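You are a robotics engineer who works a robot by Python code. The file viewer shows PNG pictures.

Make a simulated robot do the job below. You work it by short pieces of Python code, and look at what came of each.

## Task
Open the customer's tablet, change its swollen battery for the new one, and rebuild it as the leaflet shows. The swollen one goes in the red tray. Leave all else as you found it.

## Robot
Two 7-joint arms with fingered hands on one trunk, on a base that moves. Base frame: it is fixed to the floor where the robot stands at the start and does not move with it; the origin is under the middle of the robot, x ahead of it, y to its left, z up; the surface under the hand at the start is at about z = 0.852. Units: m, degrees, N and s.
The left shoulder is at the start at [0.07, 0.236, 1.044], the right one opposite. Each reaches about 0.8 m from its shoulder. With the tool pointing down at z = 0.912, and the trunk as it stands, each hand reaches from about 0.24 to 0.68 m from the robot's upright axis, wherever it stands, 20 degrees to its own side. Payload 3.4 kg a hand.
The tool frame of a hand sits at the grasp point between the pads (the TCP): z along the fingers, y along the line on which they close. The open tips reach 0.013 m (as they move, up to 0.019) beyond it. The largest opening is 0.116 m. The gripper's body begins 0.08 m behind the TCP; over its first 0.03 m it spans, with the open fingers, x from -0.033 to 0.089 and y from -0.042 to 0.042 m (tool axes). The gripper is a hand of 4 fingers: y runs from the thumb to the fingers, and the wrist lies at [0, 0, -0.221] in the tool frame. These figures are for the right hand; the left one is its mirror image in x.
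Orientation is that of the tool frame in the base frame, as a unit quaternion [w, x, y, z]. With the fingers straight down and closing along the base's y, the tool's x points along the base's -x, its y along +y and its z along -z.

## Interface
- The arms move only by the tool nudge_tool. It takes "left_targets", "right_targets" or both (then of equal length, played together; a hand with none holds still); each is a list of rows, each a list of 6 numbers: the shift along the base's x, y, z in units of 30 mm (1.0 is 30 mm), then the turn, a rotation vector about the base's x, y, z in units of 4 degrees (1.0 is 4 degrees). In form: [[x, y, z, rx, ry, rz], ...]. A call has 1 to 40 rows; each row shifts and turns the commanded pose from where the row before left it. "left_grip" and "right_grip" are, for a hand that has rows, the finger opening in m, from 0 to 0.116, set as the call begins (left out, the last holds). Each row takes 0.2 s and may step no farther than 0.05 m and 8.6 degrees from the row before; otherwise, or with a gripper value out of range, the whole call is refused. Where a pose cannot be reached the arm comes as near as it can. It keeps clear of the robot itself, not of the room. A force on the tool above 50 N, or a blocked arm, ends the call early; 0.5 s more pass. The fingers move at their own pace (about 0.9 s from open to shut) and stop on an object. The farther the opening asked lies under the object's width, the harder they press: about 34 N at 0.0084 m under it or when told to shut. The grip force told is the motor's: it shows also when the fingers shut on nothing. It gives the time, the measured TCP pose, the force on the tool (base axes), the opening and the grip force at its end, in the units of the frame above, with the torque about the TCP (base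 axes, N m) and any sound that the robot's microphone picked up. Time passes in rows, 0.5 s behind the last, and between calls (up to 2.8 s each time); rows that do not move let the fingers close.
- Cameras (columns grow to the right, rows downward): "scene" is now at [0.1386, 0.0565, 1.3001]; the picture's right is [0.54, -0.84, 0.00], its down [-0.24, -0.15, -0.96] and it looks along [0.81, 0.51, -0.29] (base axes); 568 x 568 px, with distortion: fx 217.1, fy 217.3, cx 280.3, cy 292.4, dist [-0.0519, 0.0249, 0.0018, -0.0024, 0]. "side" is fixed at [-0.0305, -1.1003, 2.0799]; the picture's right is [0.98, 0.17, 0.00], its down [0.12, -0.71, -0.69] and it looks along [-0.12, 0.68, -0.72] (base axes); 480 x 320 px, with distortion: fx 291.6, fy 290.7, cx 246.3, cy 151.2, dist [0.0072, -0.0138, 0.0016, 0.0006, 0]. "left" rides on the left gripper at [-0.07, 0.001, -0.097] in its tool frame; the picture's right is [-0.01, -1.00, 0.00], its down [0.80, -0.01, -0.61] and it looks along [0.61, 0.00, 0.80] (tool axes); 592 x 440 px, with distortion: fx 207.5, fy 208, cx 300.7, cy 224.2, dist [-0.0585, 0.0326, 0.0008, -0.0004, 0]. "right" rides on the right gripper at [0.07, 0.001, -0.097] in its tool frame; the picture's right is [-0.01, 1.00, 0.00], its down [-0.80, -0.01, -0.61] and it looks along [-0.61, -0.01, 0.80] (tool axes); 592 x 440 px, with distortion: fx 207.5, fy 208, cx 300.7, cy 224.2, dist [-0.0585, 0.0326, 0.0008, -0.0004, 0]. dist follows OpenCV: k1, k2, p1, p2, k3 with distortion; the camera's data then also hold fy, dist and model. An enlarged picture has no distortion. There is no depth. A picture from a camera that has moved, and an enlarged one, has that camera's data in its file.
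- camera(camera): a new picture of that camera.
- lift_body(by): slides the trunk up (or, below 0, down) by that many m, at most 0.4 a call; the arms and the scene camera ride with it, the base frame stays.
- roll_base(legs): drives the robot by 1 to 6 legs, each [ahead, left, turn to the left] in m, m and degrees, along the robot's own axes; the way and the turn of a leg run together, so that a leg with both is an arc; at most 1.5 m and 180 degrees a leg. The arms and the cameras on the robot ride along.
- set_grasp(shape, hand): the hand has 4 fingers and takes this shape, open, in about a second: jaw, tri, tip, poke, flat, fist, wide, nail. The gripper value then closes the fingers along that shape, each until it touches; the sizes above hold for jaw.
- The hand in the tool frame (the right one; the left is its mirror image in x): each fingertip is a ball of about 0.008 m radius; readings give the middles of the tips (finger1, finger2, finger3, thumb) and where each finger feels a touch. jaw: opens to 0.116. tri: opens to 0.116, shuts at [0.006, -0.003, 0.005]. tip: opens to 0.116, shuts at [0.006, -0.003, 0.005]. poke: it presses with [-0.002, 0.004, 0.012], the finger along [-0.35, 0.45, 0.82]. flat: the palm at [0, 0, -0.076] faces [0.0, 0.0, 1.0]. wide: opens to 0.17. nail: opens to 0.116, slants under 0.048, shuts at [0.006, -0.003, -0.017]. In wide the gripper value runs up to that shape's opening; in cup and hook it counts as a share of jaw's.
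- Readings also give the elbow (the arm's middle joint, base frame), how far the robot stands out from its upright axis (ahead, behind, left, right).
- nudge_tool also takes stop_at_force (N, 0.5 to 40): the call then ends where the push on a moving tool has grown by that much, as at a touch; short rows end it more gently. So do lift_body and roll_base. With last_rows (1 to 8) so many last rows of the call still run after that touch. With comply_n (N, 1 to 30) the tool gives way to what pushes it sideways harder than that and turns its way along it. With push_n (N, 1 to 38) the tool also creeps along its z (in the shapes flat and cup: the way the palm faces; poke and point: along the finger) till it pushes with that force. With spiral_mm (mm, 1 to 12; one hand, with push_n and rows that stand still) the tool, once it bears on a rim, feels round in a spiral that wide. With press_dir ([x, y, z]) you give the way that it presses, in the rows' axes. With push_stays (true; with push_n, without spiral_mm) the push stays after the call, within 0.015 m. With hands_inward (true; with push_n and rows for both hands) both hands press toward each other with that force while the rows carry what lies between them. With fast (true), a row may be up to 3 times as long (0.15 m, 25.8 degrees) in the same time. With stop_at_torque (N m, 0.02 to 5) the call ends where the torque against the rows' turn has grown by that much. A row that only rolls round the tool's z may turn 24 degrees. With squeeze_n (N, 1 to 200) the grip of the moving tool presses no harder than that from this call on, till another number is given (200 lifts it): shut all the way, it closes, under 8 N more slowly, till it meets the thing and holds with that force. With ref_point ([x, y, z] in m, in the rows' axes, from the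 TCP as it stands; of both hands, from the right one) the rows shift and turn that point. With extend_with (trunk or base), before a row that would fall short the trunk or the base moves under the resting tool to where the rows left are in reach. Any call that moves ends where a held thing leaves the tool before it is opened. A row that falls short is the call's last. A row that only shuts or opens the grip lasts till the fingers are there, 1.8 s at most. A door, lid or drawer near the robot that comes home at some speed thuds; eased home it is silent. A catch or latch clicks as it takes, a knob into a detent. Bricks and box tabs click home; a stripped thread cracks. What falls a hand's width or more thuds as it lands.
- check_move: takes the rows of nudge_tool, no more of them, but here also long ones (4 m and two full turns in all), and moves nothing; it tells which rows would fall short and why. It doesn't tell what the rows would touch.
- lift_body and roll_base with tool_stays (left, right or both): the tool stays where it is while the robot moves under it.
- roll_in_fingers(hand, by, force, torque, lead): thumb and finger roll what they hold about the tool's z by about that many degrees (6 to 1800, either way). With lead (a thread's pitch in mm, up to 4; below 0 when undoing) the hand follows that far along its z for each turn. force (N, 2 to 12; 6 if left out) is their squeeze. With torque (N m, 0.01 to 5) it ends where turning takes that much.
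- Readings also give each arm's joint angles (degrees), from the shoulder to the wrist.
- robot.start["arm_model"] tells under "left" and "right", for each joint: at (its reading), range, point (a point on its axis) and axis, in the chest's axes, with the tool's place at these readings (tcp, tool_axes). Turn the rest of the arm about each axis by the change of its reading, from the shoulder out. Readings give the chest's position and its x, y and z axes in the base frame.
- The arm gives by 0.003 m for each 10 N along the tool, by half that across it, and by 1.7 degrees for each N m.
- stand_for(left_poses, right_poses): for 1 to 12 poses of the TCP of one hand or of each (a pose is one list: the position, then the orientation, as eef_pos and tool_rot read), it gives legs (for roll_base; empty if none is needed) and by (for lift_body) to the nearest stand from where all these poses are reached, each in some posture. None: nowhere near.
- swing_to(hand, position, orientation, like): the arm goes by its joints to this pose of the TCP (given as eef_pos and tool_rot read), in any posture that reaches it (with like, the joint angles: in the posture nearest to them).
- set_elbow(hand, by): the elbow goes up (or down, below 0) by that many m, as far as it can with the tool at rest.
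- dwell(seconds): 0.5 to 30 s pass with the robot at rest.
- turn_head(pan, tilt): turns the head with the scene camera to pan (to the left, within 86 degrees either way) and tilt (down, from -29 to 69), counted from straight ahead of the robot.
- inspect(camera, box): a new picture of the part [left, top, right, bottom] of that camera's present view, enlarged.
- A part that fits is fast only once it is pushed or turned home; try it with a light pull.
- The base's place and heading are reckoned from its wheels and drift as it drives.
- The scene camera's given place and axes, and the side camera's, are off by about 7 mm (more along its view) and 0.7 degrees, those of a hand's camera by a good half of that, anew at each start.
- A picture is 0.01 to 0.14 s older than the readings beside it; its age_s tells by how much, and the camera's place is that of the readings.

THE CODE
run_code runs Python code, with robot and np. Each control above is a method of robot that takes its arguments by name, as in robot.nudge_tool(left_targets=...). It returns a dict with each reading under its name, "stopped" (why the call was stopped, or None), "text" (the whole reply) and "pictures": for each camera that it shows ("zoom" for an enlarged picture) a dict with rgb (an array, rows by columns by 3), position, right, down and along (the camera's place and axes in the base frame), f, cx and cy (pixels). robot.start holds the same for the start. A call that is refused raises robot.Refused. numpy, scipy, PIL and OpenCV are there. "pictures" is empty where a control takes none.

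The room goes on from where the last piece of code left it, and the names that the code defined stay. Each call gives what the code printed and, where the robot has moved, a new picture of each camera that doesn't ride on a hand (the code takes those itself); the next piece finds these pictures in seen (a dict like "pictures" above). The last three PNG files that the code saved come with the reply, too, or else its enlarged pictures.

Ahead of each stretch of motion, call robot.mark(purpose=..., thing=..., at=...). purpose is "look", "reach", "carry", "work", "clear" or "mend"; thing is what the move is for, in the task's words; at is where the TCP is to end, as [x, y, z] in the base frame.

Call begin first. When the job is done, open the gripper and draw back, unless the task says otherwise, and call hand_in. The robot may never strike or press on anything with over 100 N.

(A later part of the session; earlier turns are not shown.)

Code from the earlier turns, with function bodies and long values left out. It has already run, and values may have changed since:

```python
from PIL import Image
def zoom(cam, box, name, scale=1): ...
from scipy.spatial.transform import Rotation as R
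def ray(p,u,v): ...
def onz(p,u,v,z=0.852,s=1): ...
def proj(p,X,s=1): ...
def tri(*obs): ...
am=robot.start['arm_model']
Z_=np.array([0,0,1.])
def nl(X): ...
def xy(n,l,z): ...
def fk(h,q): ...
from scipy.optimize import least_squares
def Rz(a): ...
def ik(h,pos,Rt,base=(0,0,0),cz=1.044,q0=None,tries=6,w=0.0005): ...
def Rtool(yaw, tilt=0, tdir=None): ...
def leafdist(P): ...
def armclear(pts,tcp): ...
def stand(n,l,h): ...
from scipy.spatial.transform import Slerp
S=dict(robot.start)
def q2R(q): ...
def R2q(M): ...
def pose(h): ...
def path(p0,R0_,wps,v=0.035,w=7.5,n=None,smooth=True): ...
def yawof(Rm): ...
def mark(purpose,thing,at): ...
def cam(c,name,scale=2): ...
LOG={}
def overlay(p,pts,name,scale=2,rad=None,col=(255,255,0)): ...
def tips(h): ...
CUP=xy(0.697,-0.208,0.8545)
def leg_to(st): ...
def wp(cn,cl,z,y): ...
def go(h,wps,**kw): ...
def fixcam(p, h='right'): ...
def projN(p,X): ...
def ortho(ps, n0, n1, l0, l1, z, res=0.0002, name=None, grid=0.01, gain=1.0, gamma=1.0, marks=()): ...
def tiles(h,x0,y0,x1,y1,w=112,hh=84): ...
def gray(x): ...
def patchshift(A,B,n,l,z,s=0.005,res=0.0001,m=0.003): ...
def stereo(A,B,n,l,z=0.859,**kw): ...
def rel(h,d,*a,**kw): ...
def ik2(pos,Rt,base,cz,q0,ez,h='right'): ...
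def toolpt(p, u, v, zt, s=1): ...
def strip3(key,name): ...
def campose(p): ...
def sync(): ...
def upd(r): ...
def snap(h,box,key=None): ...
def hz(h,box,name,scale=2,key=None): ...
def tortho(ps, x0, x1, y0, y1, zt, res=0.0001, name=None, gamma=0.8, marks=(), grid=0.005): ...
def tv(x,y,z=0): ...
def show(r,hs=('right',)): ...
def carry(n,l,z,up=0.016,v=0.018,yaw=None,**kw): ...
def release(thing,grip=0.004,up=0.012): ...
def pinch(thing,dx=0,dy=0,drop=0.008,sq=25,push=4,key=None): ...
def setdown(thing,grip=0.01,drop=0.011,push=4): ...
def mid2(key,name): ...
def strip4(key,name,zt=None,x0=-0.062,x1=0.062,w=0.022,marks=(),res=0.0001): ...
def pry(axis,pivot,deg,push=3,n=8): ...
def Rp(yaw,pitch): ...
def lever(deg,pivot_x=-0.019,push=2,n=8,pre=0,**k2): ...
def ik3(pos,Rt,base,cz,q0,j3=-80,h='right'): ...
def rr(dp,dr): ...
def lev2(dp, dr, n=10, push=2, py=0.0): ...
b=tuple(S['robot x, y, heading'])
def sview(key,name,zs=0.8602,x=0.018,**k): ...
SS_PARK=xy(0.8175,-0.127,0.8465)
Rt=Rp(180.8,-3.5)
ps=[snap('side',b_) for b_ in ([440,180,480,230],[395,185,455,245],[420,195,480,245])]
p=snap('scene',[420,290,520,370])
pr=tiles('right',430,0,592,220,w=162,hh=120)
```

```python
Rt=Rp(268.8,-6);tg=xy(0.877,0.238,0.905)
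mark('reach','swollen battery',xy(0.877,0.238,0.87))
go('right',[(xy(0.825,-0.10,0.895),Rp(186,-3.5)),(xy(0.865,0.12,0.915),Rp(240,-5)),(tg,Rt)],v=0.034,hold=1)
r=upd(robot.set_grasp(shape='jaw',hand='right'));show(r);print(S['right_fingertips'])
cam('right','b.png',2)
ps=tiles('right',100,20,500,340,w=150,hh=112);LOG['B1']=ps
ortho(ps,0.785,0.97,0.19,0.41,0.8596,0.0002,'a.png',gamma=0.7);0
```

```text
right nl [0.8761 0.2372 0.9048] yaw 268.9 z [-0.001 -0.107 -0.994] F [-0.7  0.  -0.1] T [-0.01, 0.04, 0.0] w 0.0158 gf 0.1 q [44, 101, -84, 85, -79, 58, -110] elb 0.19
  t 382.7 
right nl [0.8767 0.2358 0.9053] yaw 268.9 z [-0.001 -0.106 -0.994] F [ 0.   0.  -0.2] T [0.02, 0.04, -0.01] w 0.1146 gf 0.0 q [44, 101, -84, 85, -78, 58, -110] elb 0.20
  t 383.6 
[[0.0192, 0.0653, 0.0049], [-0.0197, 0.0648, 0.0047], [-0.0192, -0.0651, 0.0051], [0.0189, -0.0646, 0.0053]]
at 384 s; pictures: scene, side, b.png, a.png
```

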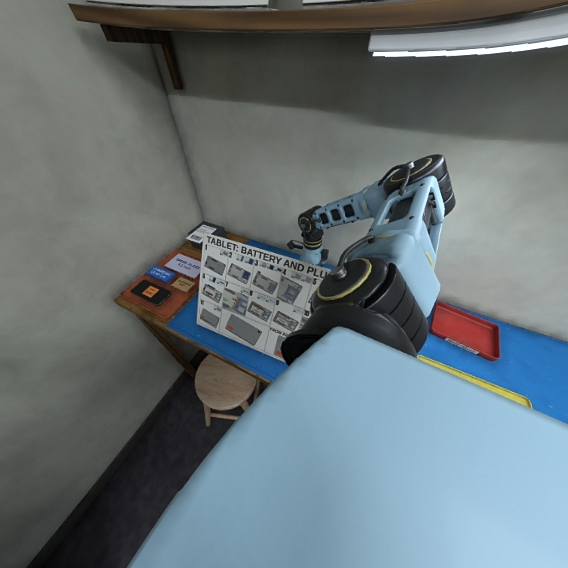

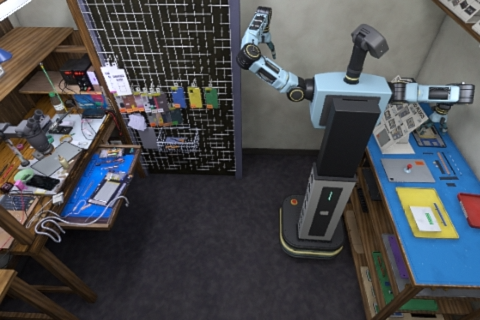

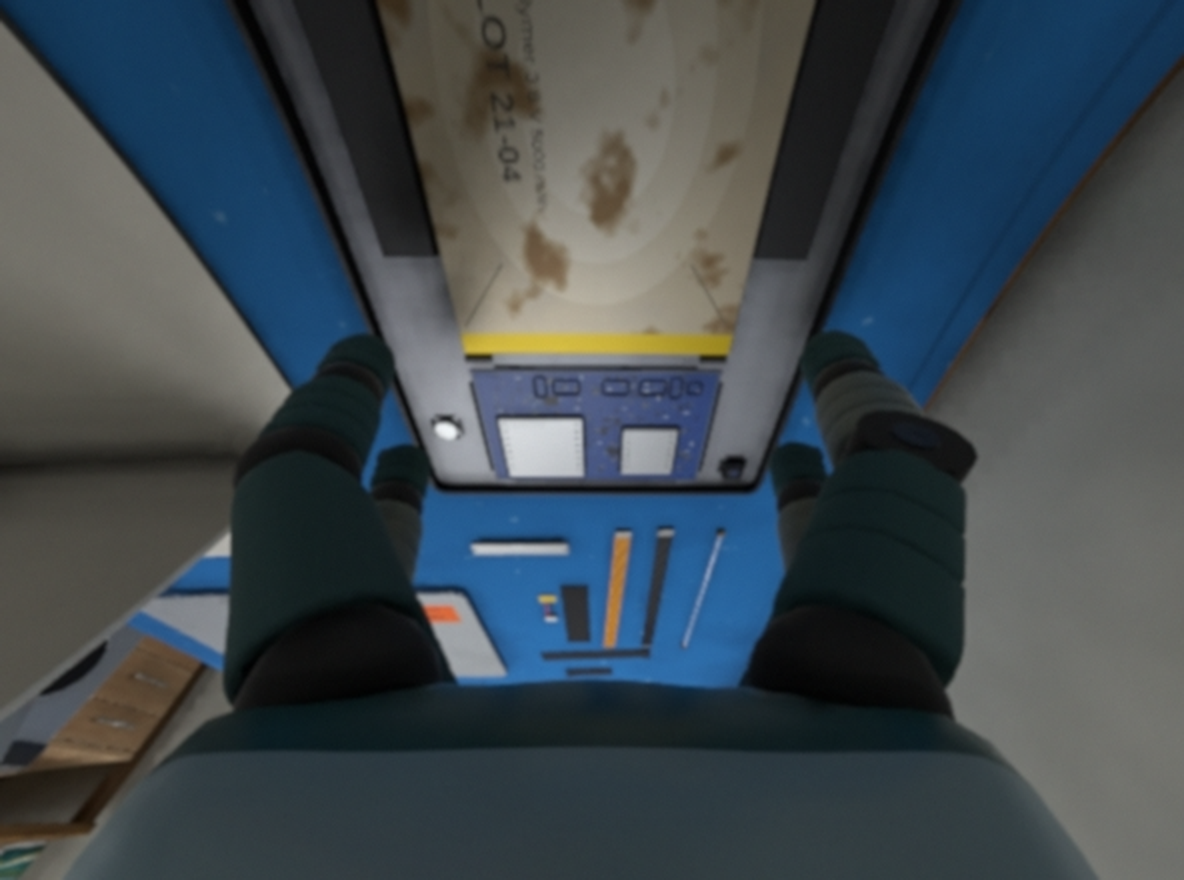

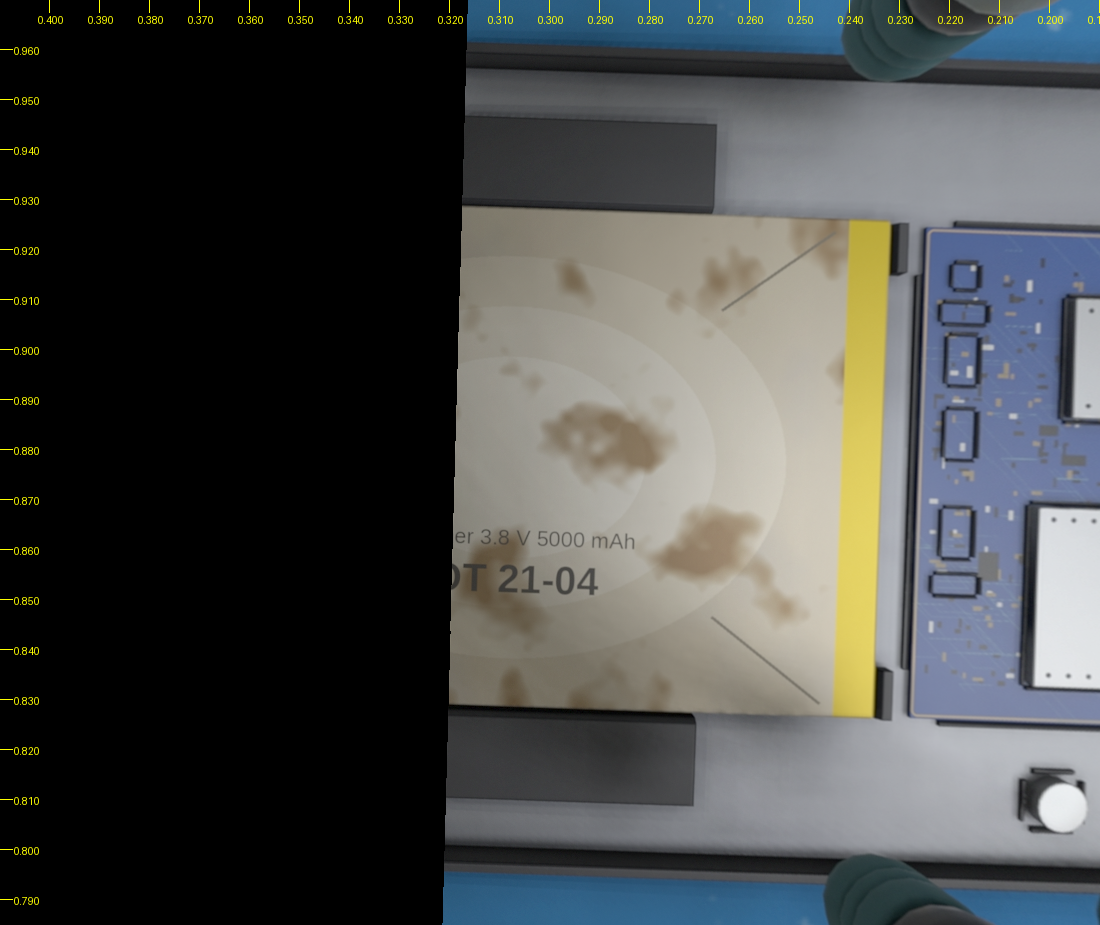

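```python
Rt=Rp(268.3,-6);tg=xy(0.8766,0.2400,0.880)
mark('reach','swollen battery',tg-0.009*Z_)
go('right',[(tg,Rt)],v=0.012,grip=0.107,hold=1,squeeze_n=20);print(S['right_fingertips'])
r=rel('right',[0,0,-0.013],8,stop_at_force=2)
assert r['stopped']
r=upd(robot.nudge_tool(right_targets=[[0]*6]*3,push_n=4,press_dir=[0,0,-1]));show(r);print(S['right_fingertips'])
cam('right','b.png',2)
hz('right',[140,130,260,220],'a.png',1.5);hz('right',[340,130,460,220],'c.png',1.5);0
```

```text
right nl [0.8769 0.2407 0.8787] yaw 268.3 z [-0.005 -0.106 -0.994] F [ 0.7 -0.5 -0.1] T [0.0, -0.01, 0.02] w 0.1077 gf 0.0 q [44, 98, -85, 82, -78, 56, -109] elb 0.18
  t 384.8 
[[0.019, 0.06, 0.0061], [-0.0188, 0.0587, 0.0065], [-0.0187, -0.0592, 0.0061], [0.019, -0.0596, 0.0043]]
right nl [0.8774 0.2401 0.8694] yaw 268.4 z [-0.003 -0.107 -0.994] F [ 0.7 -0.5  1.6] T [0.05, -0.04, 0.0] w 0.1086 gf 0.2 q [43, 97, -86, 81, -78, 55, -110] elb 0.17
  t 387.1 right_touch: [[0.0193, 0.0625, 0.0121], -, -, [0.0187, -0.0617, 0.0118]] | stopped in row 8 (right hand): the force on the tool changed by as much as was asked
right nl [0.8767 0.2394 0.8675] yaw 268.5 z [-0.003 -0.107 -0.994] F [-1.6  0.2  1.7] T [0.06, 0.0, 0.01] w 0.1045 gf 0.2 q [43, 96, -86, 81, -78, 54, -110] elb 0.17
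  t 387.9 right_mean force: [0.16, -0.15, 1.22] | right_touch: [[0.0203, 0.0631, 0.0105], -, -, [0.0193, -0.0621, 0.0106]]
[[0.0185, 0.061, 0.0031], [-0.019, 0.0604, 0.0051], [-0.0191, -0.0608, 0.0045], [0.0196, -0.0623, 0.0032]]
at 388 s; pictures: scene, side, b.png, a.png, c.png
```

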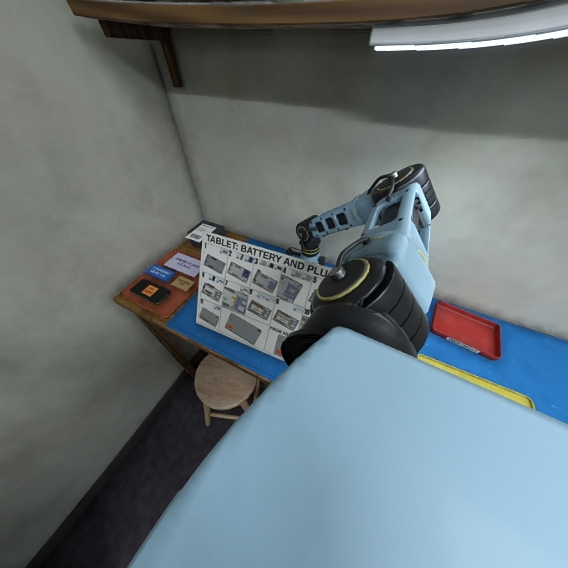

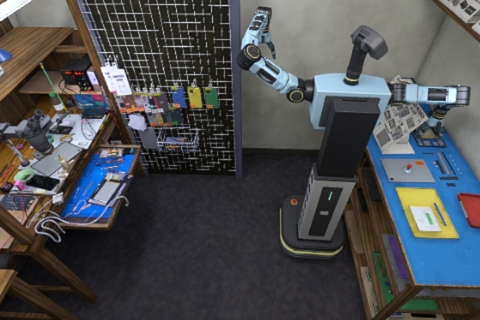

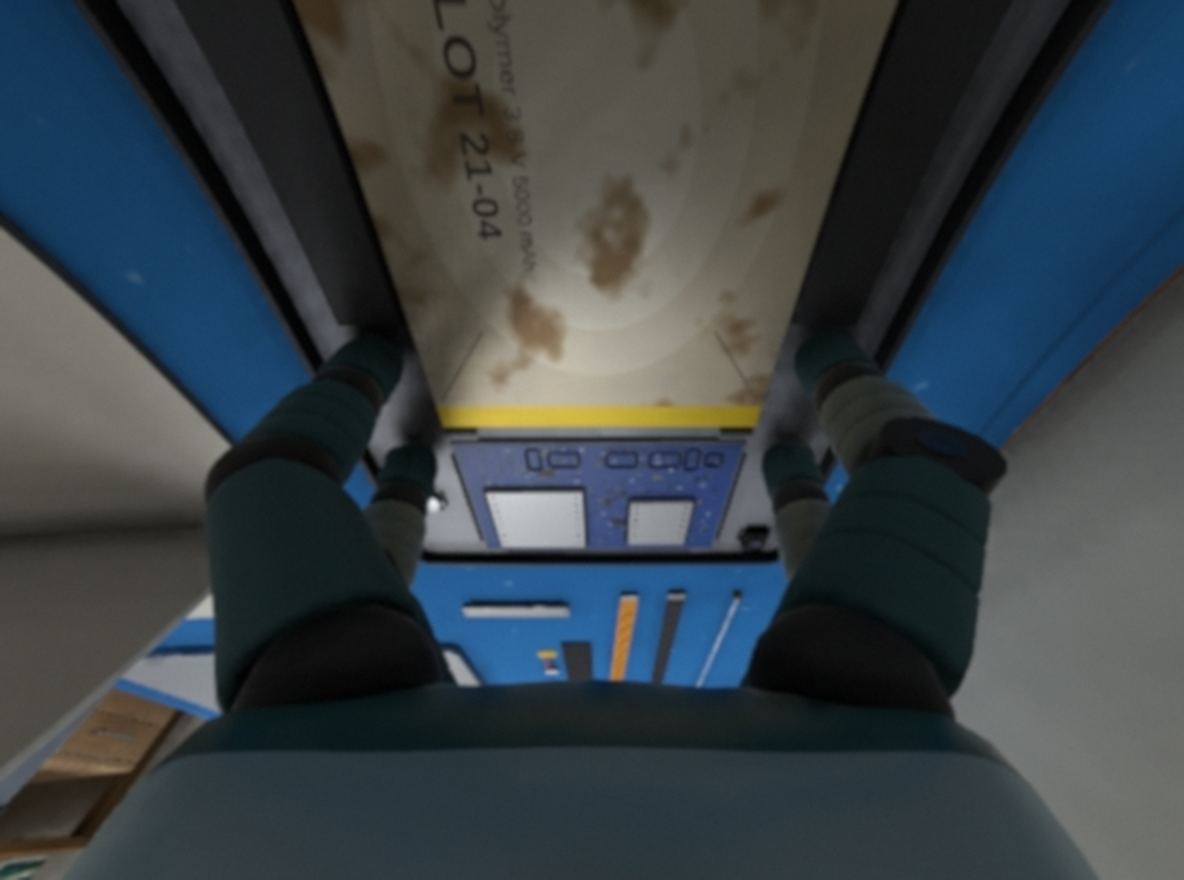

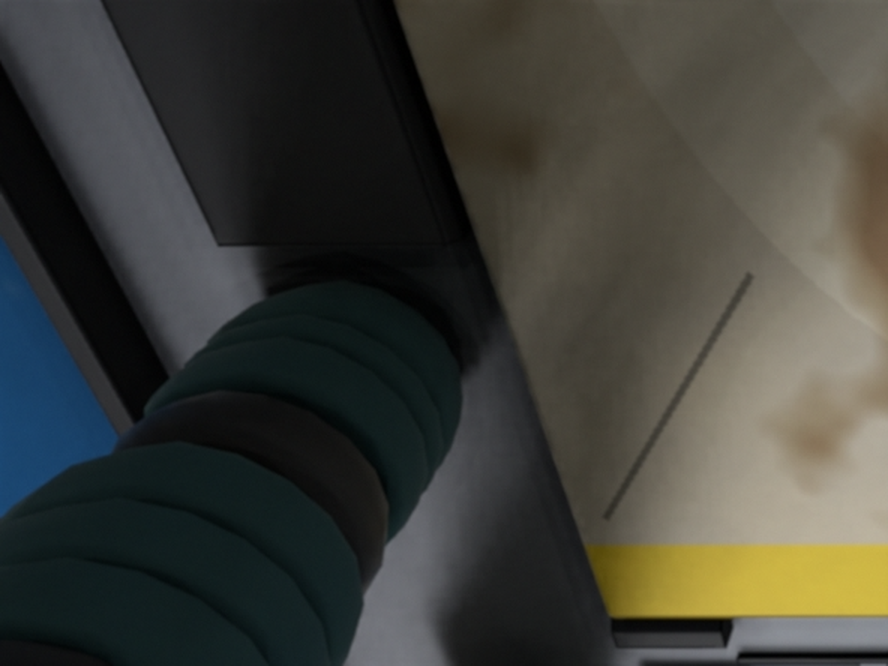

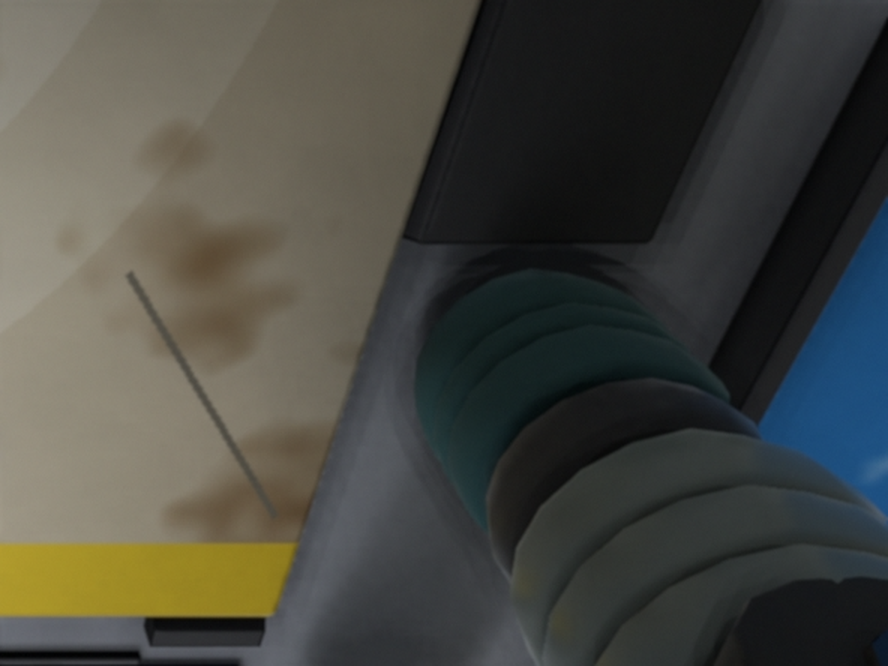

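```python
r=upd(robot.nudge_tool(right_targets=[[0]*6]*5,right_grip=0.087,squeeze_n=20,push_n=3,press_dir=[0,0,-1]));show(r);print(S['right_fingertips'])
cam('right','a.png',2)
mark('carry','swollen battery',pose('right')[0]+0.01*Z_)
r=rel('right',[0,0,0.010],8,hold=3,stop_at_force=9);print(S['right_fingertips'])
cam('right','b.png',2)
p=zoom('side',[400,115,460,160],'c.png',2)
```

```text
right nl [0.877  0.2407 0.8682] yaw 268.4 z [-0.005 -0.103 -0.995] F [-1.3 -0.8  4.3] T [0.05, 0.03, 0.02] w 0.0879 gf 5.2 q [43, 96, -86, 81, -78, 54, -110] elb 0.17
  t 389.1 right_mean force: [-0.24, -0.06, 4.76] | right_touch: [[0.0183, 0.0498, 0.0091], -, -, [0.0192, -0.0494, 0.0094]]
[[0.0193, 0.0543, 0.0042], [-0.0186, 0.0435, 0.0059], [-0.0187, -0.0441, 0.0059], [0.0192, -0.0537, 0.0055]]
right nl [0.8773 0.2415 0.8754] yaw 268.4 z [-0.003 -0.106 -0.994] F [ 0.3 -0.1  1.2] T [0.01, -0.02, 0.01] w 0.0865 gf 0.0 q [43, 97, -85, 81, -78, 55, -110] elb 0.17
  t 391.0 stopped in row 8 (right hand): the held thing left the tool; the commanded pose is now the measured one
[[0.0191, 0.0509, 0.0044], [-0.0187, 0.0517, 0.0043], [-0.0188, -0.0515, 0.0053], [0.0183, -0.0519, 0.005]]
at 391 s; pictures: scene, side, a.png, b.png, c.png
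```

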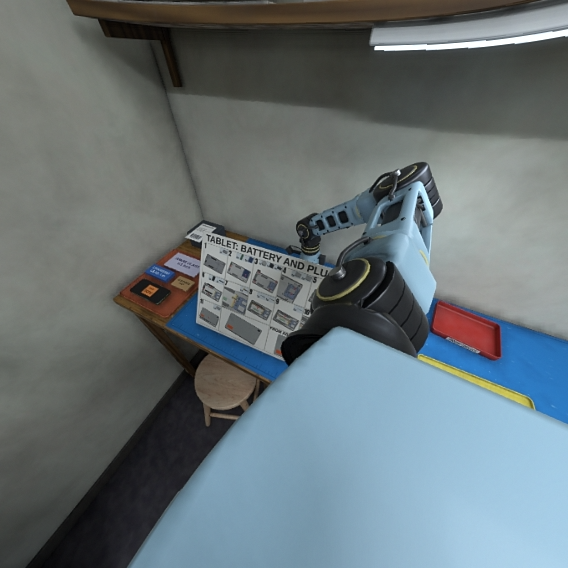

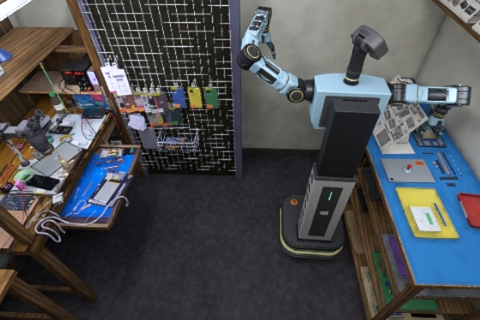

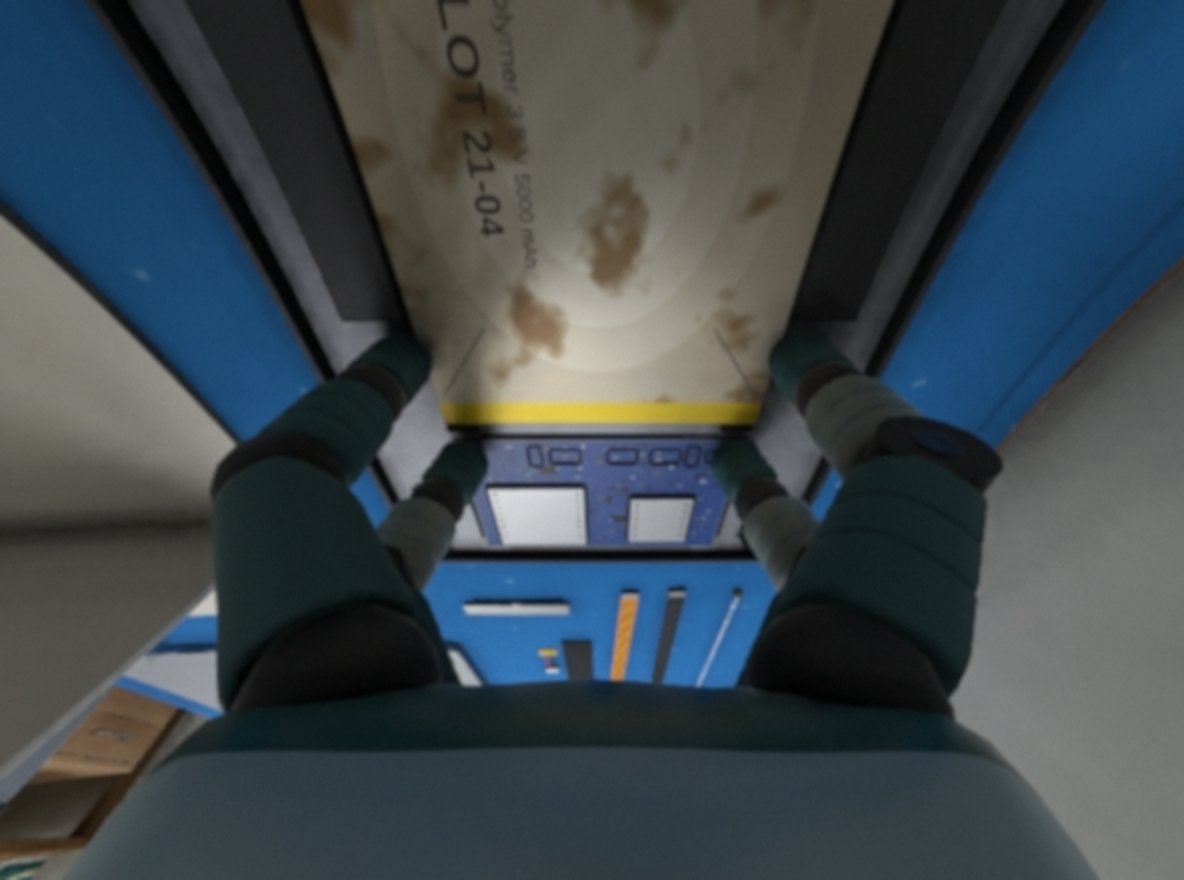

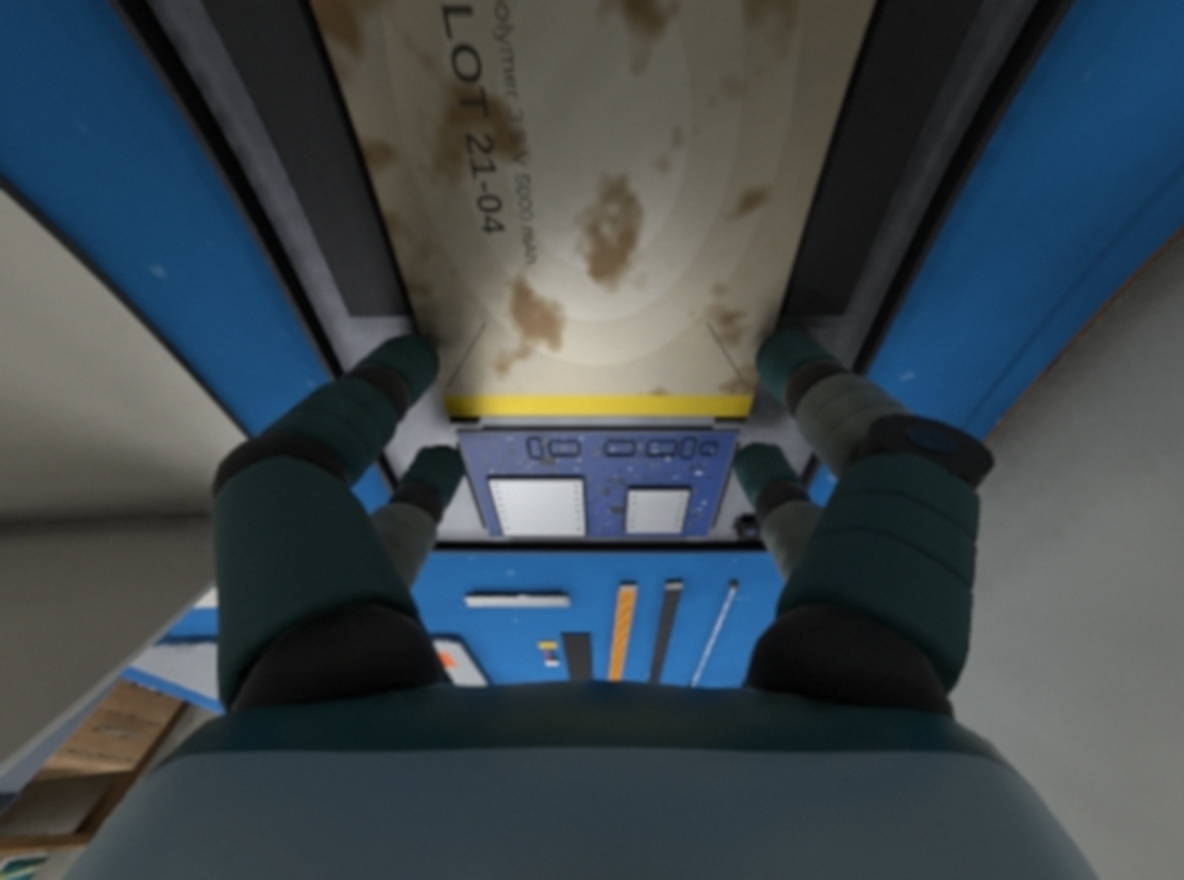

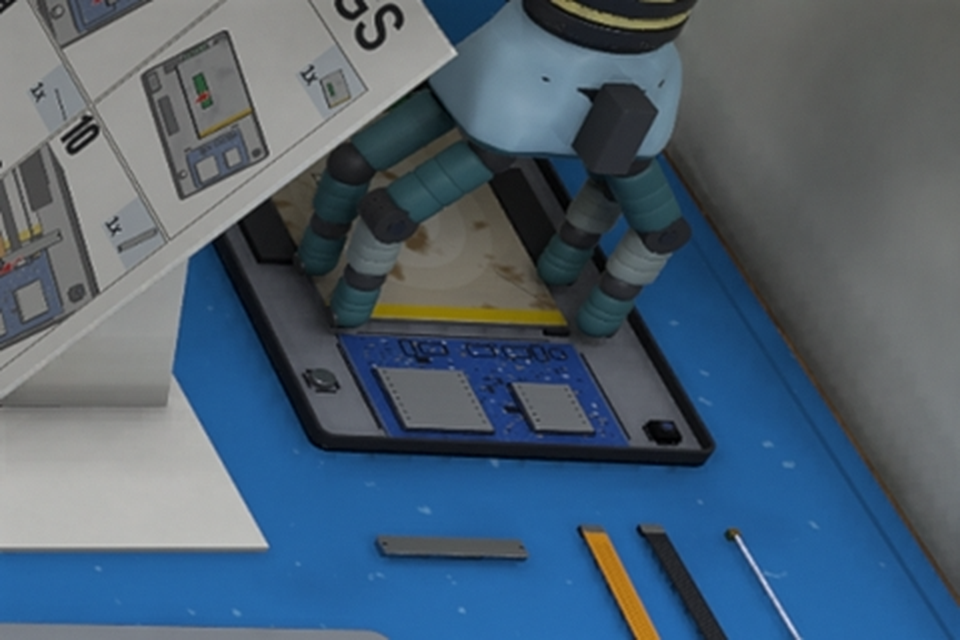

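```python
for k in ['COVER_HOME','COVER_PARK']:
    P,Rm=globals()[k][:2];print(k,nl(P).round(4),yawof(Rm),nl(Rm[:,2]).round(3))
print(nl(CUP))
for k in ['cup1','cup2','cup3','cup4','cup5','cup6','h1','h2','h3','c1','c2']:
    v=LOG[k];p=v[0] if isinstance(v,list) else v
    print(k,type(v).__name__,p['rgb'].shape if isinstance(p,dict) and 'rgb' in p else None, nl(p['position']).round(3) if isinstance(p,dict) and 'position' in p else None)
ims=[(LOG[k][0] if isinstance(LOG[k],list) else LOG[k])['rgb'] for k in ['cup3','cup4','cup5','cup6']]
H=min(i.shape[0] for i in ims);W=min(i.shape[1] for i in ims)
Image.fromarray(np.vstack([np.hstack([i[:H,:W] for i in ims[:2]]),np.hstack([i[:H,:W] for i in ims[2:]])])).save('a.png')
p=zoom('side',[398,158,420,176],'c.png',1.5)
q0=S['right_joint angles']
for cz_ in (1.278,1.34):
  for yw in (91.4,180,270):
    for z in (0.882,0.92):
        P,Rt=wp(0.658,-0.034,z,yw)
        er,q,pts=ik2(P,Rt,b,cz_,[60,138,-130,115,-60,25,135-yw],0.05)
        print(cz_,yw,z,round(er,4),q.round(0),'clr %.3f'%armclear(pts,P),nl(pts[3]).round(3))
```

```text
COVER_HOME [0.8537 0.2706 0.8899] 179.90341875529097 [-0.002  0.004 -1.   ]
COVER_PARK [ 0.6553 -0.0172  0.8822] 91.3728961890568 [-0.    -0.006 -1.   ]
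[ 0.697  -0.208   0.8545]
cup1 dict (440, 592, 3) [ 0.778 -0.206  1.052]
cup2 dict (444, 592, 3) [ 0.762 -0.21   1.008]
cup3 dict (444, 592, 3) [ 0.747 -0.209  0.978]
cup4 dict (444, 592, 3) [ 0.87  -0.062  1.057]
cup5 dict (444, 592, 3) [0.923 0.269 0.982]
cup6 dict (444, 592, 3) [ 0.656 -0.088  0.979]
h1 dict (440, 592, 3) [ 0.871 -0.057  1.058]
h2 dict (440, 592, 3) [0.926 0.268 1.022]
h3 dict (440, 592, 3) [0.924 0.269 0.986]
c1 dict (440, 592, 3) [ 0.654 -0.087  0.998]
c2 dict (440, 592, 3) [ 0.656 -0.088  0.979]
1.278 91.4 0.882 0.0002 [  53.  145. -138.  139. -136.   24.   96.] clr 0.102 [ 0.649 -0.12   1.389]
1.278 91.4 0.92 0.0618 [  36.  145. -128.  142. -129.   13.   95.] clr 0.103 [ 0.654 -0.076  1.438]
1.278 180 0.882 0.0004 [-32. 115. -88. 139. -53. -39. -45.] clr 0.106 [0.746 0.106 1.351]
1.278 180 0.92 0.0942 [  35.  145. -134.  142. -149.    9.   22.] clr 0.124 [ 0.652 -0.075  1.44 ]
1.278 270 0.882 0.0002 [  48.  145. -142.  135. -140.   15.  -82.] clr 0.140 [ 0.648 -0.113  1.402]
1.278 270 0.92 0.0003 [  32.  145. -134.  140. -154.    7.  -63.] clr 0.140 [ 0.653 -0.068  1.446]
1.34 91.4 0.882 0.0 [  18.  107. -121.  128.  -29.  -24.   14.] clr 0.102 [0.751 0.026 1.391]
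1.34 91.4 0.92 0.0001 [-30. 113. -83. 135. -48. -32.  42.] clr 0.102 [0.748 0.101 1.408]
1.34 180 0.882 0.0 [  41.  112. -144.  129.  -26.  -25.  -86.] clr 0.122 [ 0.741 -0.016  1.39 ]
1.34 180 0.92 0.0007 [   1.  111. -113.  136.  -43.  -30.  -62.] clr 0.122 [0.748 0.046 1.414]
1.34 270 0.882 0.0 [  31.  109. -139.  125.  -42.  -24. -158.] clr 0.140 [0.746 0.003 1.39 ]
1.34 270 0.92 0.0004 [ -12.  110. -105.  131.  -56.  -32. -137.] clr 0.140 [0.75  0.065 1.407]
at 391 s; pictures: a.png, c.png
```

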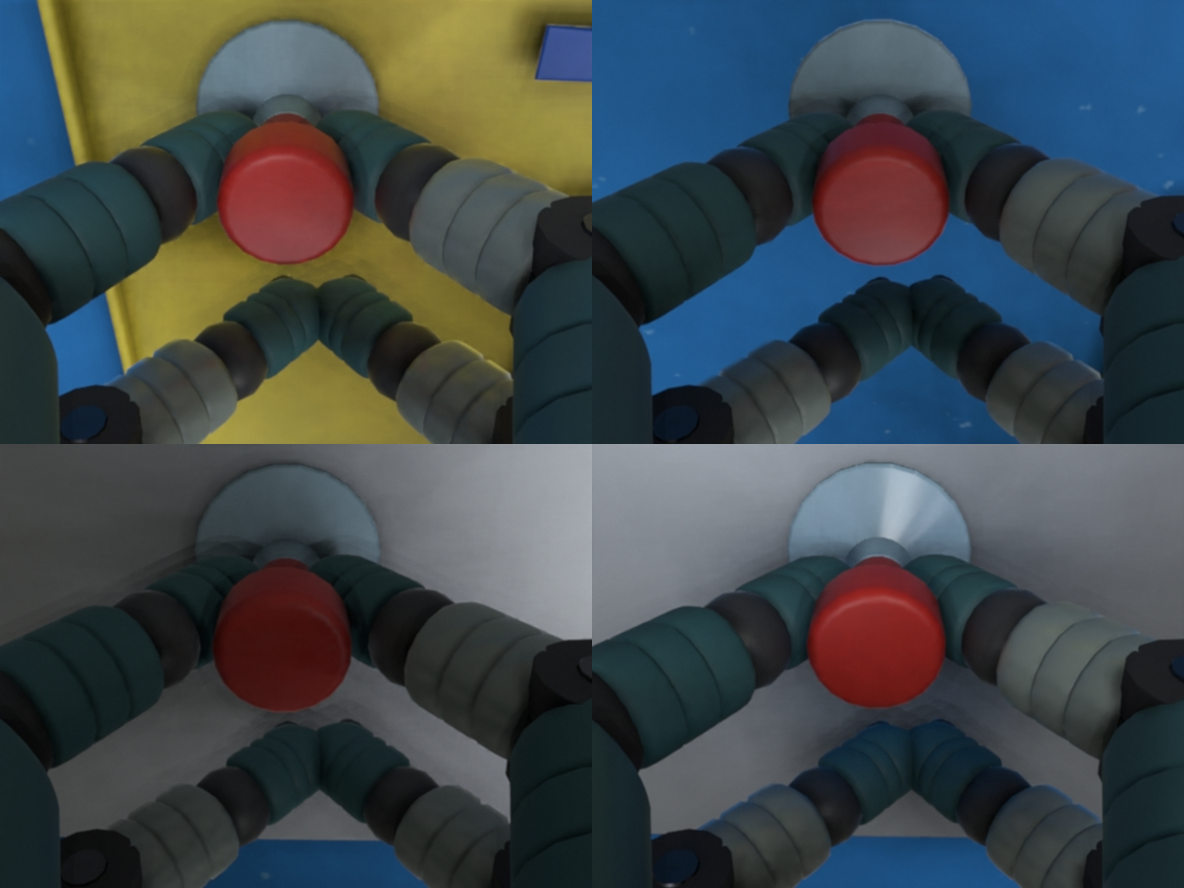

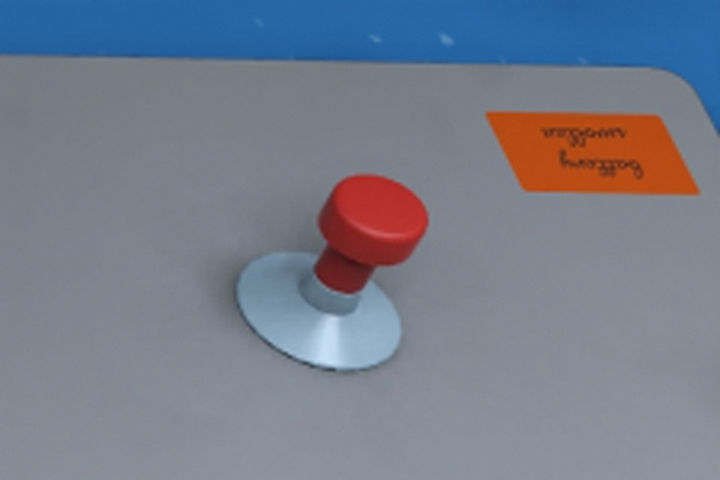

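```python
def simpath(q,poses,base,cz,steps=12):
    # crude model of the arm's own tracking: least joint motion inside the limits
    out=[];B=Rz(base[2]);rg=np.array(am['right']['range']);lo=rg[:,0]+1;hi=rg[:,1]-1
    p0,R0_,_=fk('right',q);p0=B@p0+[base[0],base[1],cz];R0_=B@R0_;q=np.array(q,float)
    for P1,R1 in poses:
        sl=Slerp([0,1],R.from_matrix([R0_,R1]));worst=0;clr=9
        for s in np.linspace(0,1,steps+1)[1:]:
            P=p0+(P1-p0)*s;Rm=sl(s).as_matrix();pl=B.T@(P-[base[0],base[1],cz]);Rl=B.T@Rm;ref=q.copy()
            def f(x):
                p,Rr,_=fk('right',x);return np.r_[(p-pl)*10,R.from_matrix(Rr@Rl.T).as_rotvec()*2,(x-ref)*2e-4]
            s_=least_squares(f,np.clip(q,lo+.01,hi-.01),bounds=(lo,hi),max_nfev=30);q=s_.x;worst=max(worst,np.linalg.norm(s_.fun[:6]))
            pts=(B@fk('right',q)[2].T).T+[base[0],base[1],cz];clr=min(clr,armclear(pts,P))
        print('  ',nl(P1).round(3),'yaw %.0f'%yawof(R1),'err %.3f'%worst,q.round(0),'clr %.3f'%clr,'elbow',nl(pts[3]).round(2));p0,R0_=P1,R1
    return q
for cz_ in (1.33,1.37):
  for yw in (180,230):
    print(cz_,yw)
    q=simpath(S['right_joint angles'],[wp(0.82,0.05,0.95,yw),wp(0.72,-0.02,0.95,yw),wp(0.658,-0.034,0.935,yw),wp(0.658,-0.034,0.882,yw),wp(0.70,-0.02,0.92,yw),wp(0.84,0.08,0.92,yw),wp(0.878,0.303,0.885,yw)],b,cz_,6)
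```

```text
1.33 180
   [0.801 0.049 0.95 ] yaw 180 err 0.000 [  32.  129. -107.  116.  -68.   20.  -37.] clr 0.097 elbow [ 0.71 -0.03  1.45]
   [ 0.701 -0.021  0.95 ] yaw 180 err 0.000 [   2.  126. -109.  133.  -65.  -14.  -39.] clr 0.083 elbow [0.72 0.04 1.47]
   [ 0.639 -0.035  0.935] yaw 180 err 0.000 [  -7.  116. -108.  140.  -50.  -31.  -56.] clr 0.110 elbow [0.74 0.06 1.43]
   [ 0.639 -0.035  0.882] yaw 180 err 0.000 [  -6.  104. -105.  131.  -41.  -33.  -60.] clr 0.120 elbow [0.76 0.06 1.37]
   [ 0.681 -0.021  0.92 ] yaw 180 err 0.000 [  -3.  117. -106.  132.  -51.  -21.  -51.] clr 0.108 elbow [0.74 0.06 1.43]
   [0.821 0.079 0.92 ] yaw 180 err 0.000 [ 14. 118. -94. 108. -48.  14. -47.] clr 0.070 elbow [0.74 0.03 1.43]
   [0.859 0.302 0.885] yaw 180 err 0.000 [ 12.  86. -51.  74. -82.  51. -18.] clr 0.116 elbow [0.76 0.08 1.29]
1.33 230
   [0.808 0.034 0.95 ] yaw 230 err 0.000 [  41.  131. -112.  114.  -71.   25.  -89.] clr 0.111 elbow [ 0.7  -0.05  1.44]
   [ 0.708 -0.036  0.95 ] yaw 230 err 0.000 [  40.  141. -129.  131. -106.   12.  -66.] clr 0.099 elbow [ 0.67 -0.08  1.47]
   [ 0.646 -0.05   0.935] yaw 230 err 0.000 [  49.  146. -143.  137. -145.   17.  -38.] clr 0.125 elbow [ 0.64 -0.12  1.45]
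   [ 0.646 -0.05   0.882] yaw 230 err 0.137 [  51.  128. -146.  129. -163.   16.  -10.] clr 0.128 elbow [ 0.7  -0.08  1.41]
   [ 0.688 -0.036  0.92 ] yaw 230 err 0.076 [  40.  132. -134.  130. -157.   10.  -13.] clr 0.123 elbow [ 0.7  -0.06  1.44]
   [0.828 0.064 0.92 ] yaw 230 err 0.000 [ -17.  119.  -79.  106. -148.  -13.   12.] clr 0.087 elbow [0.74 0.1  1.43]
   [0.866 0.287 0.885] yaw 230 err 0.120 [ -65.  128.  -26.   80. -163.  -25.   56.] clr 0.122 elbow [0.71 0.21 1.37]
1.37 180
   [0.801 0.049 0.95 ] yaw 180 err 0.000 [  29.  120. -109.  111.  -68.   14.  -34.] clr 0.097 elbow [ 0.73 -0.    1.46]
   [ 0.701 -0.021  0.95 ] yaw 180 err 0.000 [  -5.  116. -103.  128.  -57.  -20.  -43.] clr 0.083 elbow [0.74 0.06 1.46]
   [ 0.639 -0.035  0.935] yaw 180 err 0.000 [ -10.  107. -102.  133.  -44.  -33.  -58.] clr 0.110 elbow [0.75 0.06 1.42]
   [ 0.639 -0.035  0.882] yaw 180 err 0.000 [  -9.   96. -100.  123.  -38.  -33.  -60.] clr 0.120 elbow [0.76 0.05 1.37]
   [ 0.681 -0.021  0.92 ] yaw 180 err 0.000 [  -7.  108. -101.  126.  -46.  -24.  -53.] clr 0.108 elbow [0.75 0.06 1.43]
   [0.821 0.079 0.92 ] yaw 180 err 0.000 [ 11. 110. -93. 102. -45.  11. -49.] clr 0.070 elbow [0.75 0.04 1.44]
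   [0.859 0.302 0.885] yaw 180 err 0.000 [ 16.  79. -57.  67. -84.  49. -21.] clr 0.116 elbow [0.75 0.1  1.3 ]
1.37 230
   [0.808 0.034 0.95 ] yaw 230 err 0.000 [  39.  122. -116.  109.  -70.   18.  -88.] clr 0.111 elbow [ 0.73 -0.03  1.46]
   [ 0.708 -0.036  0.95 ] yaw 230 err 0.000 [   6.  116. -114.  125.  -62.  -17.  -92.] clr 0.099 elbow [0.74 0.04 1.47]
   [ 0.646 -0.05   0.935] yaw 230 err 0.000 [   0.  107. -114.  131.  -48.  -31. -106.] clr 0.125 elbow [0.75 0.05 1.43]
   [ 0.646 -0.05   0.882] yaw 230 err 0.000 [   1.   96. -113.  121.  -43.  -33. -107.] clr 0.129 elbow [0.76 0.05 1.37]
   [ 0.688 -0.036  0.92 ] yaw 230 err 0.000 [   3.  108. -112.  124.  -51.  -22. -101.] clr 0.123 elbow [0.75 0.04 1.43]
   [0.828 0.064 0.92 ] yaw 230 err 0.000 [  23.  111. -104.  101.  -49.   13.  -99.] clr 0.087 elbow [0.75 0.02 1.43]
   [0.866 0.287 0.885] yaw 230 err 0.000 [ 28.  82. -74.  67. -77.  45. -74.] clr 0.123 elbow [0.75 0.1  1.31]
at 391 s; pictures: none, as the robot has not moved
```

```python
P,Rt=wp(0.658,-0.034,0.895,180)
mark('reach','suction cup',P)
r=upd(robot.lift_body(by=0.09));show(r);print(S['chest position'])
r=upd(robot.set_grasp(shape='tri',hand='right'));show(r)
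wps=[wp(0.87,0.10,0.94,225),wp(0.80,-0.02,0.915,190),wp(0.735,-0.034,0.902,180)]
rows=path(*pose('right'),wps+[(P,Rt)],0.03,7.5,None,True)
print(robot.check_move(right_targets=rows)['text'])
go('right',wps,v=0.03,grip=0.05,hold=1)
cam('right','b.png',2)
```

```text
right nl [0.876  0.2405 0.9638] yaw 268.4 z [-0.004 -0.104 -0.995] F [-0.1 -0.1  0.2] T [-0.01, -0.03, 0.02] w 0.087 gf 0.0 q [44, 97, -85, 81, -78, 55, -110] elb 0.26
  t 392.6 
[0.2387, 0.056, 1.3661]
right nl [0.876  0.2408 0.9644] yaw 268.4 z [-0.004 -0.105 -0.994] F [ 0.2 -0.4 -1.2] T [-0.01, 0.01, -0.01] w 0.1147 gf 0.0 q [43, 97, -85, 82, -78, 55, -110] elb 0.26
  t 393.5 
every row is in reach
right fingertips at the last pose, as now bent (base frame): [[0.665, 0.011, 0.89], [0.628, 0.005, 0.89], [0.606, 0.133, 0.891], [0.643, 0.14, 0.89]]
right nl [ 0.7159 -0.0345  0.9017] yaw 180.0 z [-0.001  0.002 -1.   ] F [ 0.6  0.2 -0.6] T [-0.03, 0.06, -0.01] w 0.0488 gf 0.0 q [35, 112, -135, 116, -40, -10, -68] elb 0.32
  t 397.9
at 398 s; pictures: scene, side, b.png
```

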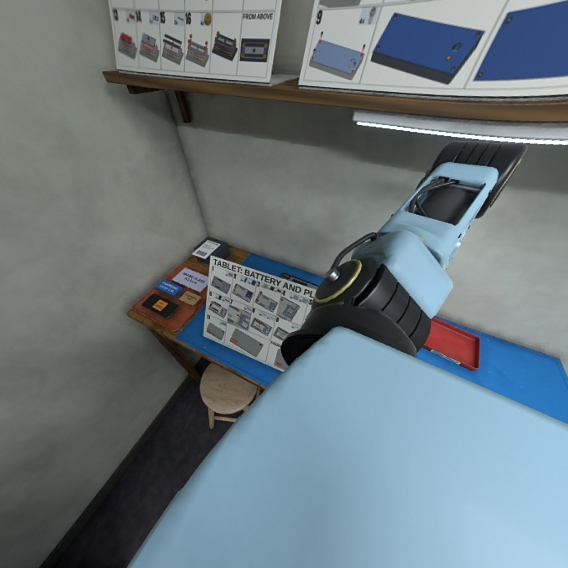

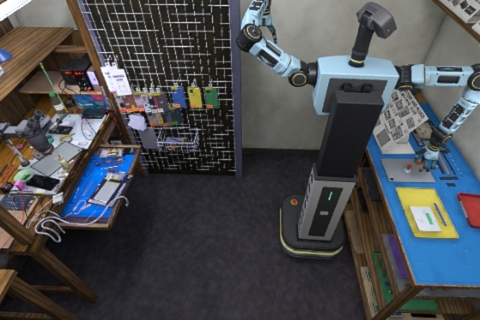

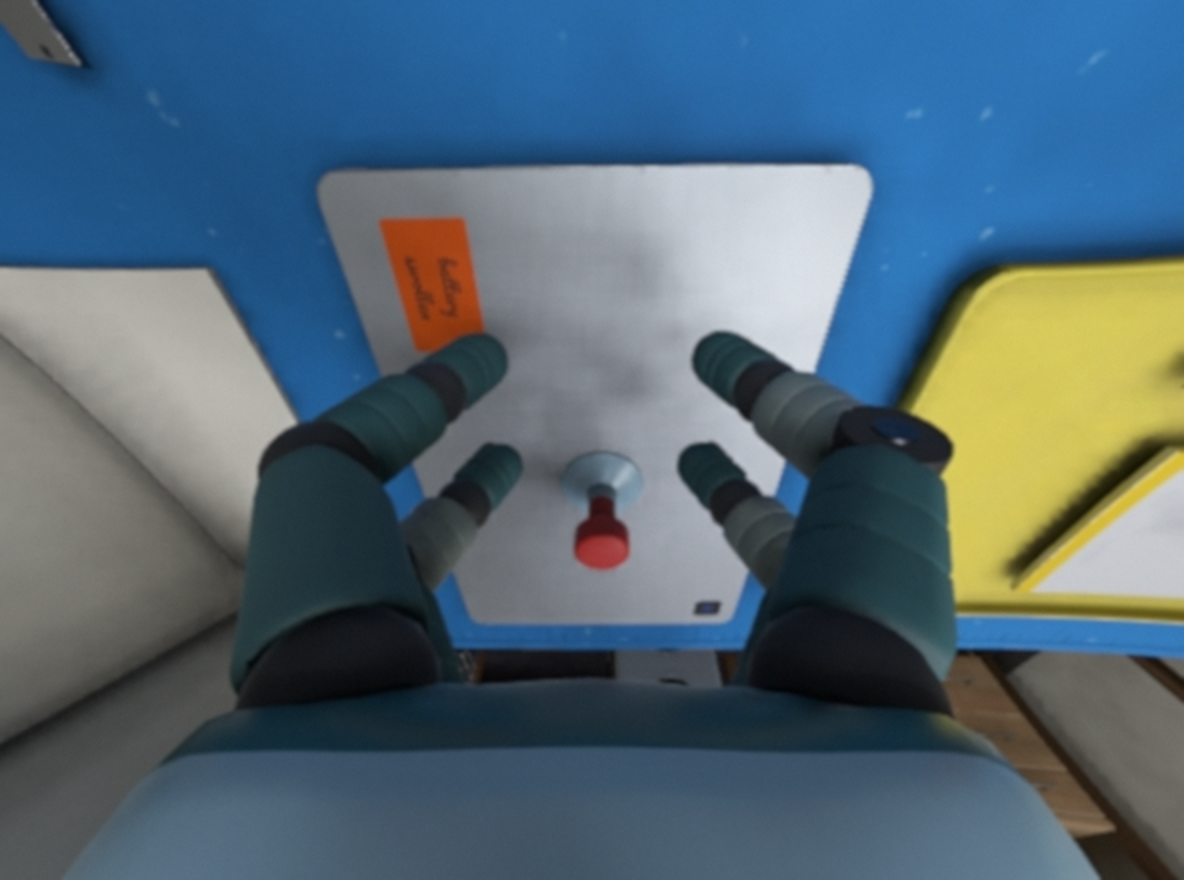

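```python
ps_=seen['scene'];pn=dict(ps_);po=dict(ps_);po['position']=np.array(ps_['position'])-[0,0,0.0885]
def tr2(pa,ua,pb,ub):
    o1,d1=ray(pa,*ua);o2,d2=ray(pb,*ub);t=np.linalg.lstsq(np.c_[d1,-d2],o2-o1,rcond=None)[0];return nl((o1+t[0]*d1+o2+t[1]*d2)/2).round(3),np.linalg.norm(o1+t[0]*d1-o2-t[1]*d2).round(4)
print('lamp end',tr2(po,(371,47),pn,(357,123)),'shelf corner',tr2(po,(70,13),pn,(105,82)))
pc=seen['side']
for uv in[(437,3),(479,52)]:
    o,d=ray(pc,*uv)
    for z in(1.5,1.55):print(nl(o+d*(z-o[2])/d[2]).round(3))
print('elbow',nl(np.array(S['right_elbow'])))
p=hz('right',[260,210,340,290],'a.png',1.5,key='cup7')
print('cup base',nl(onz(fixcam(p),*[0,0],0.861)))
ortho([p],0.62,0.70,-0.07,0.0,0.8612,0.0001,'b.png',grid=0.005);0
```

```text
lamp end (array([0.811, 0.18 , 1.474]), np.float64(0.0038)) shelf corner (array([0.801, 0.801, 1.5  ]), np.float64(0.0004))
[0.82  0.626 1.5  ]
[0.731 0.479 1.55 ]
[0.744 0.065 1.5  ]
[ 0.662 -0.034  1.55 ]
elbow [ 0.7401 -0.0035  1.4283]
cup base [0.6923 0.0086 0.861 ]
at 398 s; pictures: a.png, b.png
```

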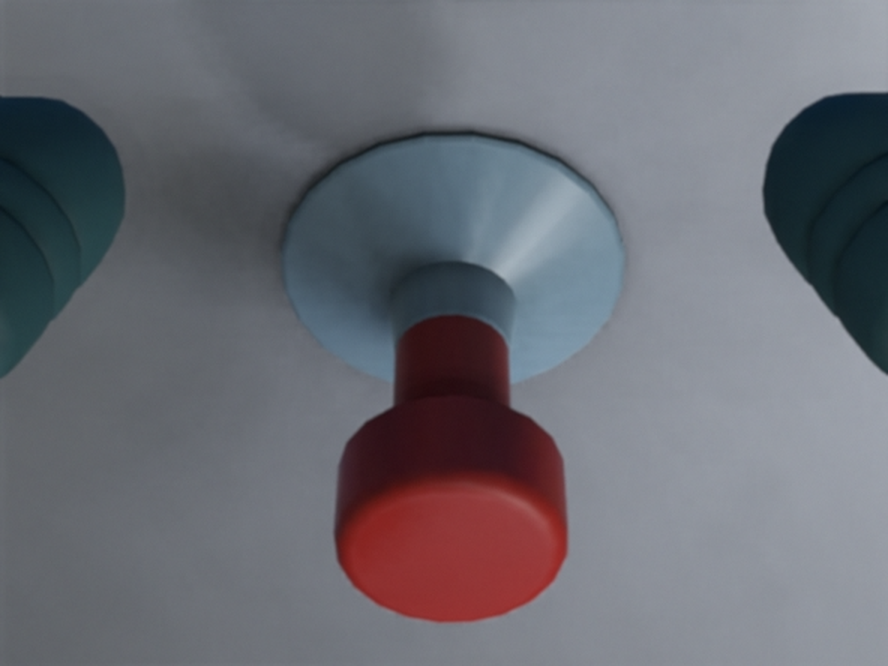

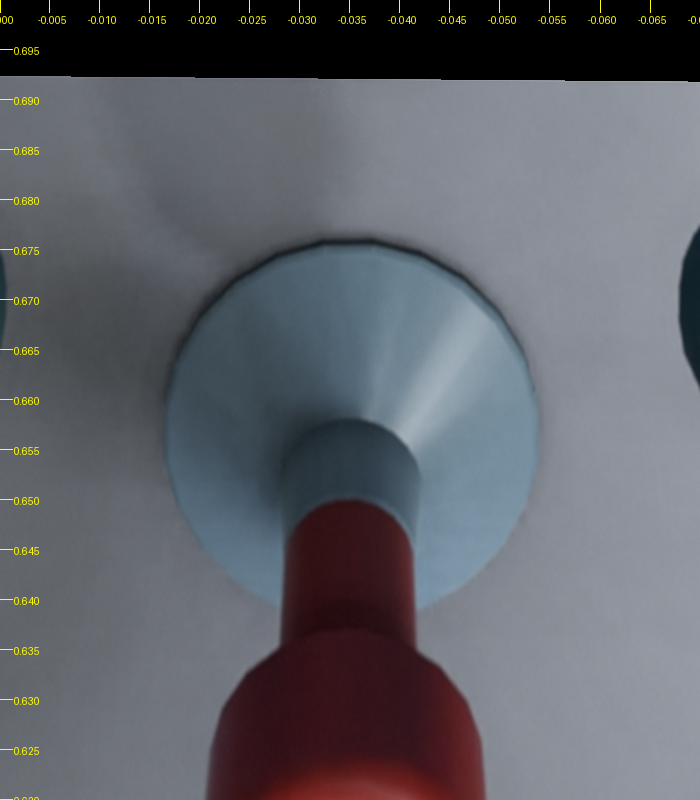

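```python
def lampdist(P):
    q=nl(P);return np.hypot(max(0.805-q[0],0),max(1.47-q[2],0))
P,Rt=wp(0.6572,-0.0352,0.8822,180)
mark('reach','suction cup',P)
go('right',[(wp(0.68,-0.0352,0.888,180)),(P,Rt)],v=0.02,grip=0.036,hold=2);print('lamp',lampdist(np.array(S['right_elbow'])))
p=hz('right',[240,130,360,220],'a.png',1.5,key='cup8')
```

```text
right nl [ 0.6377 -0.036   0.8836] yaw 180.1 z [ 0.006 -0.006 -1.   ] F [-0.2 -0.8 -0.1] T [0.0, -0.01, 0.01] w 0.036 gf 0.0 q [15, 98, -124, 124, -36, -32, -65] elb 0.26
  t 399.3 right_mean force: [-0.65, -0.34, -0.07]
lamp 0.10688331205690137
at 399 s; pictures: scene, side, a.png
```

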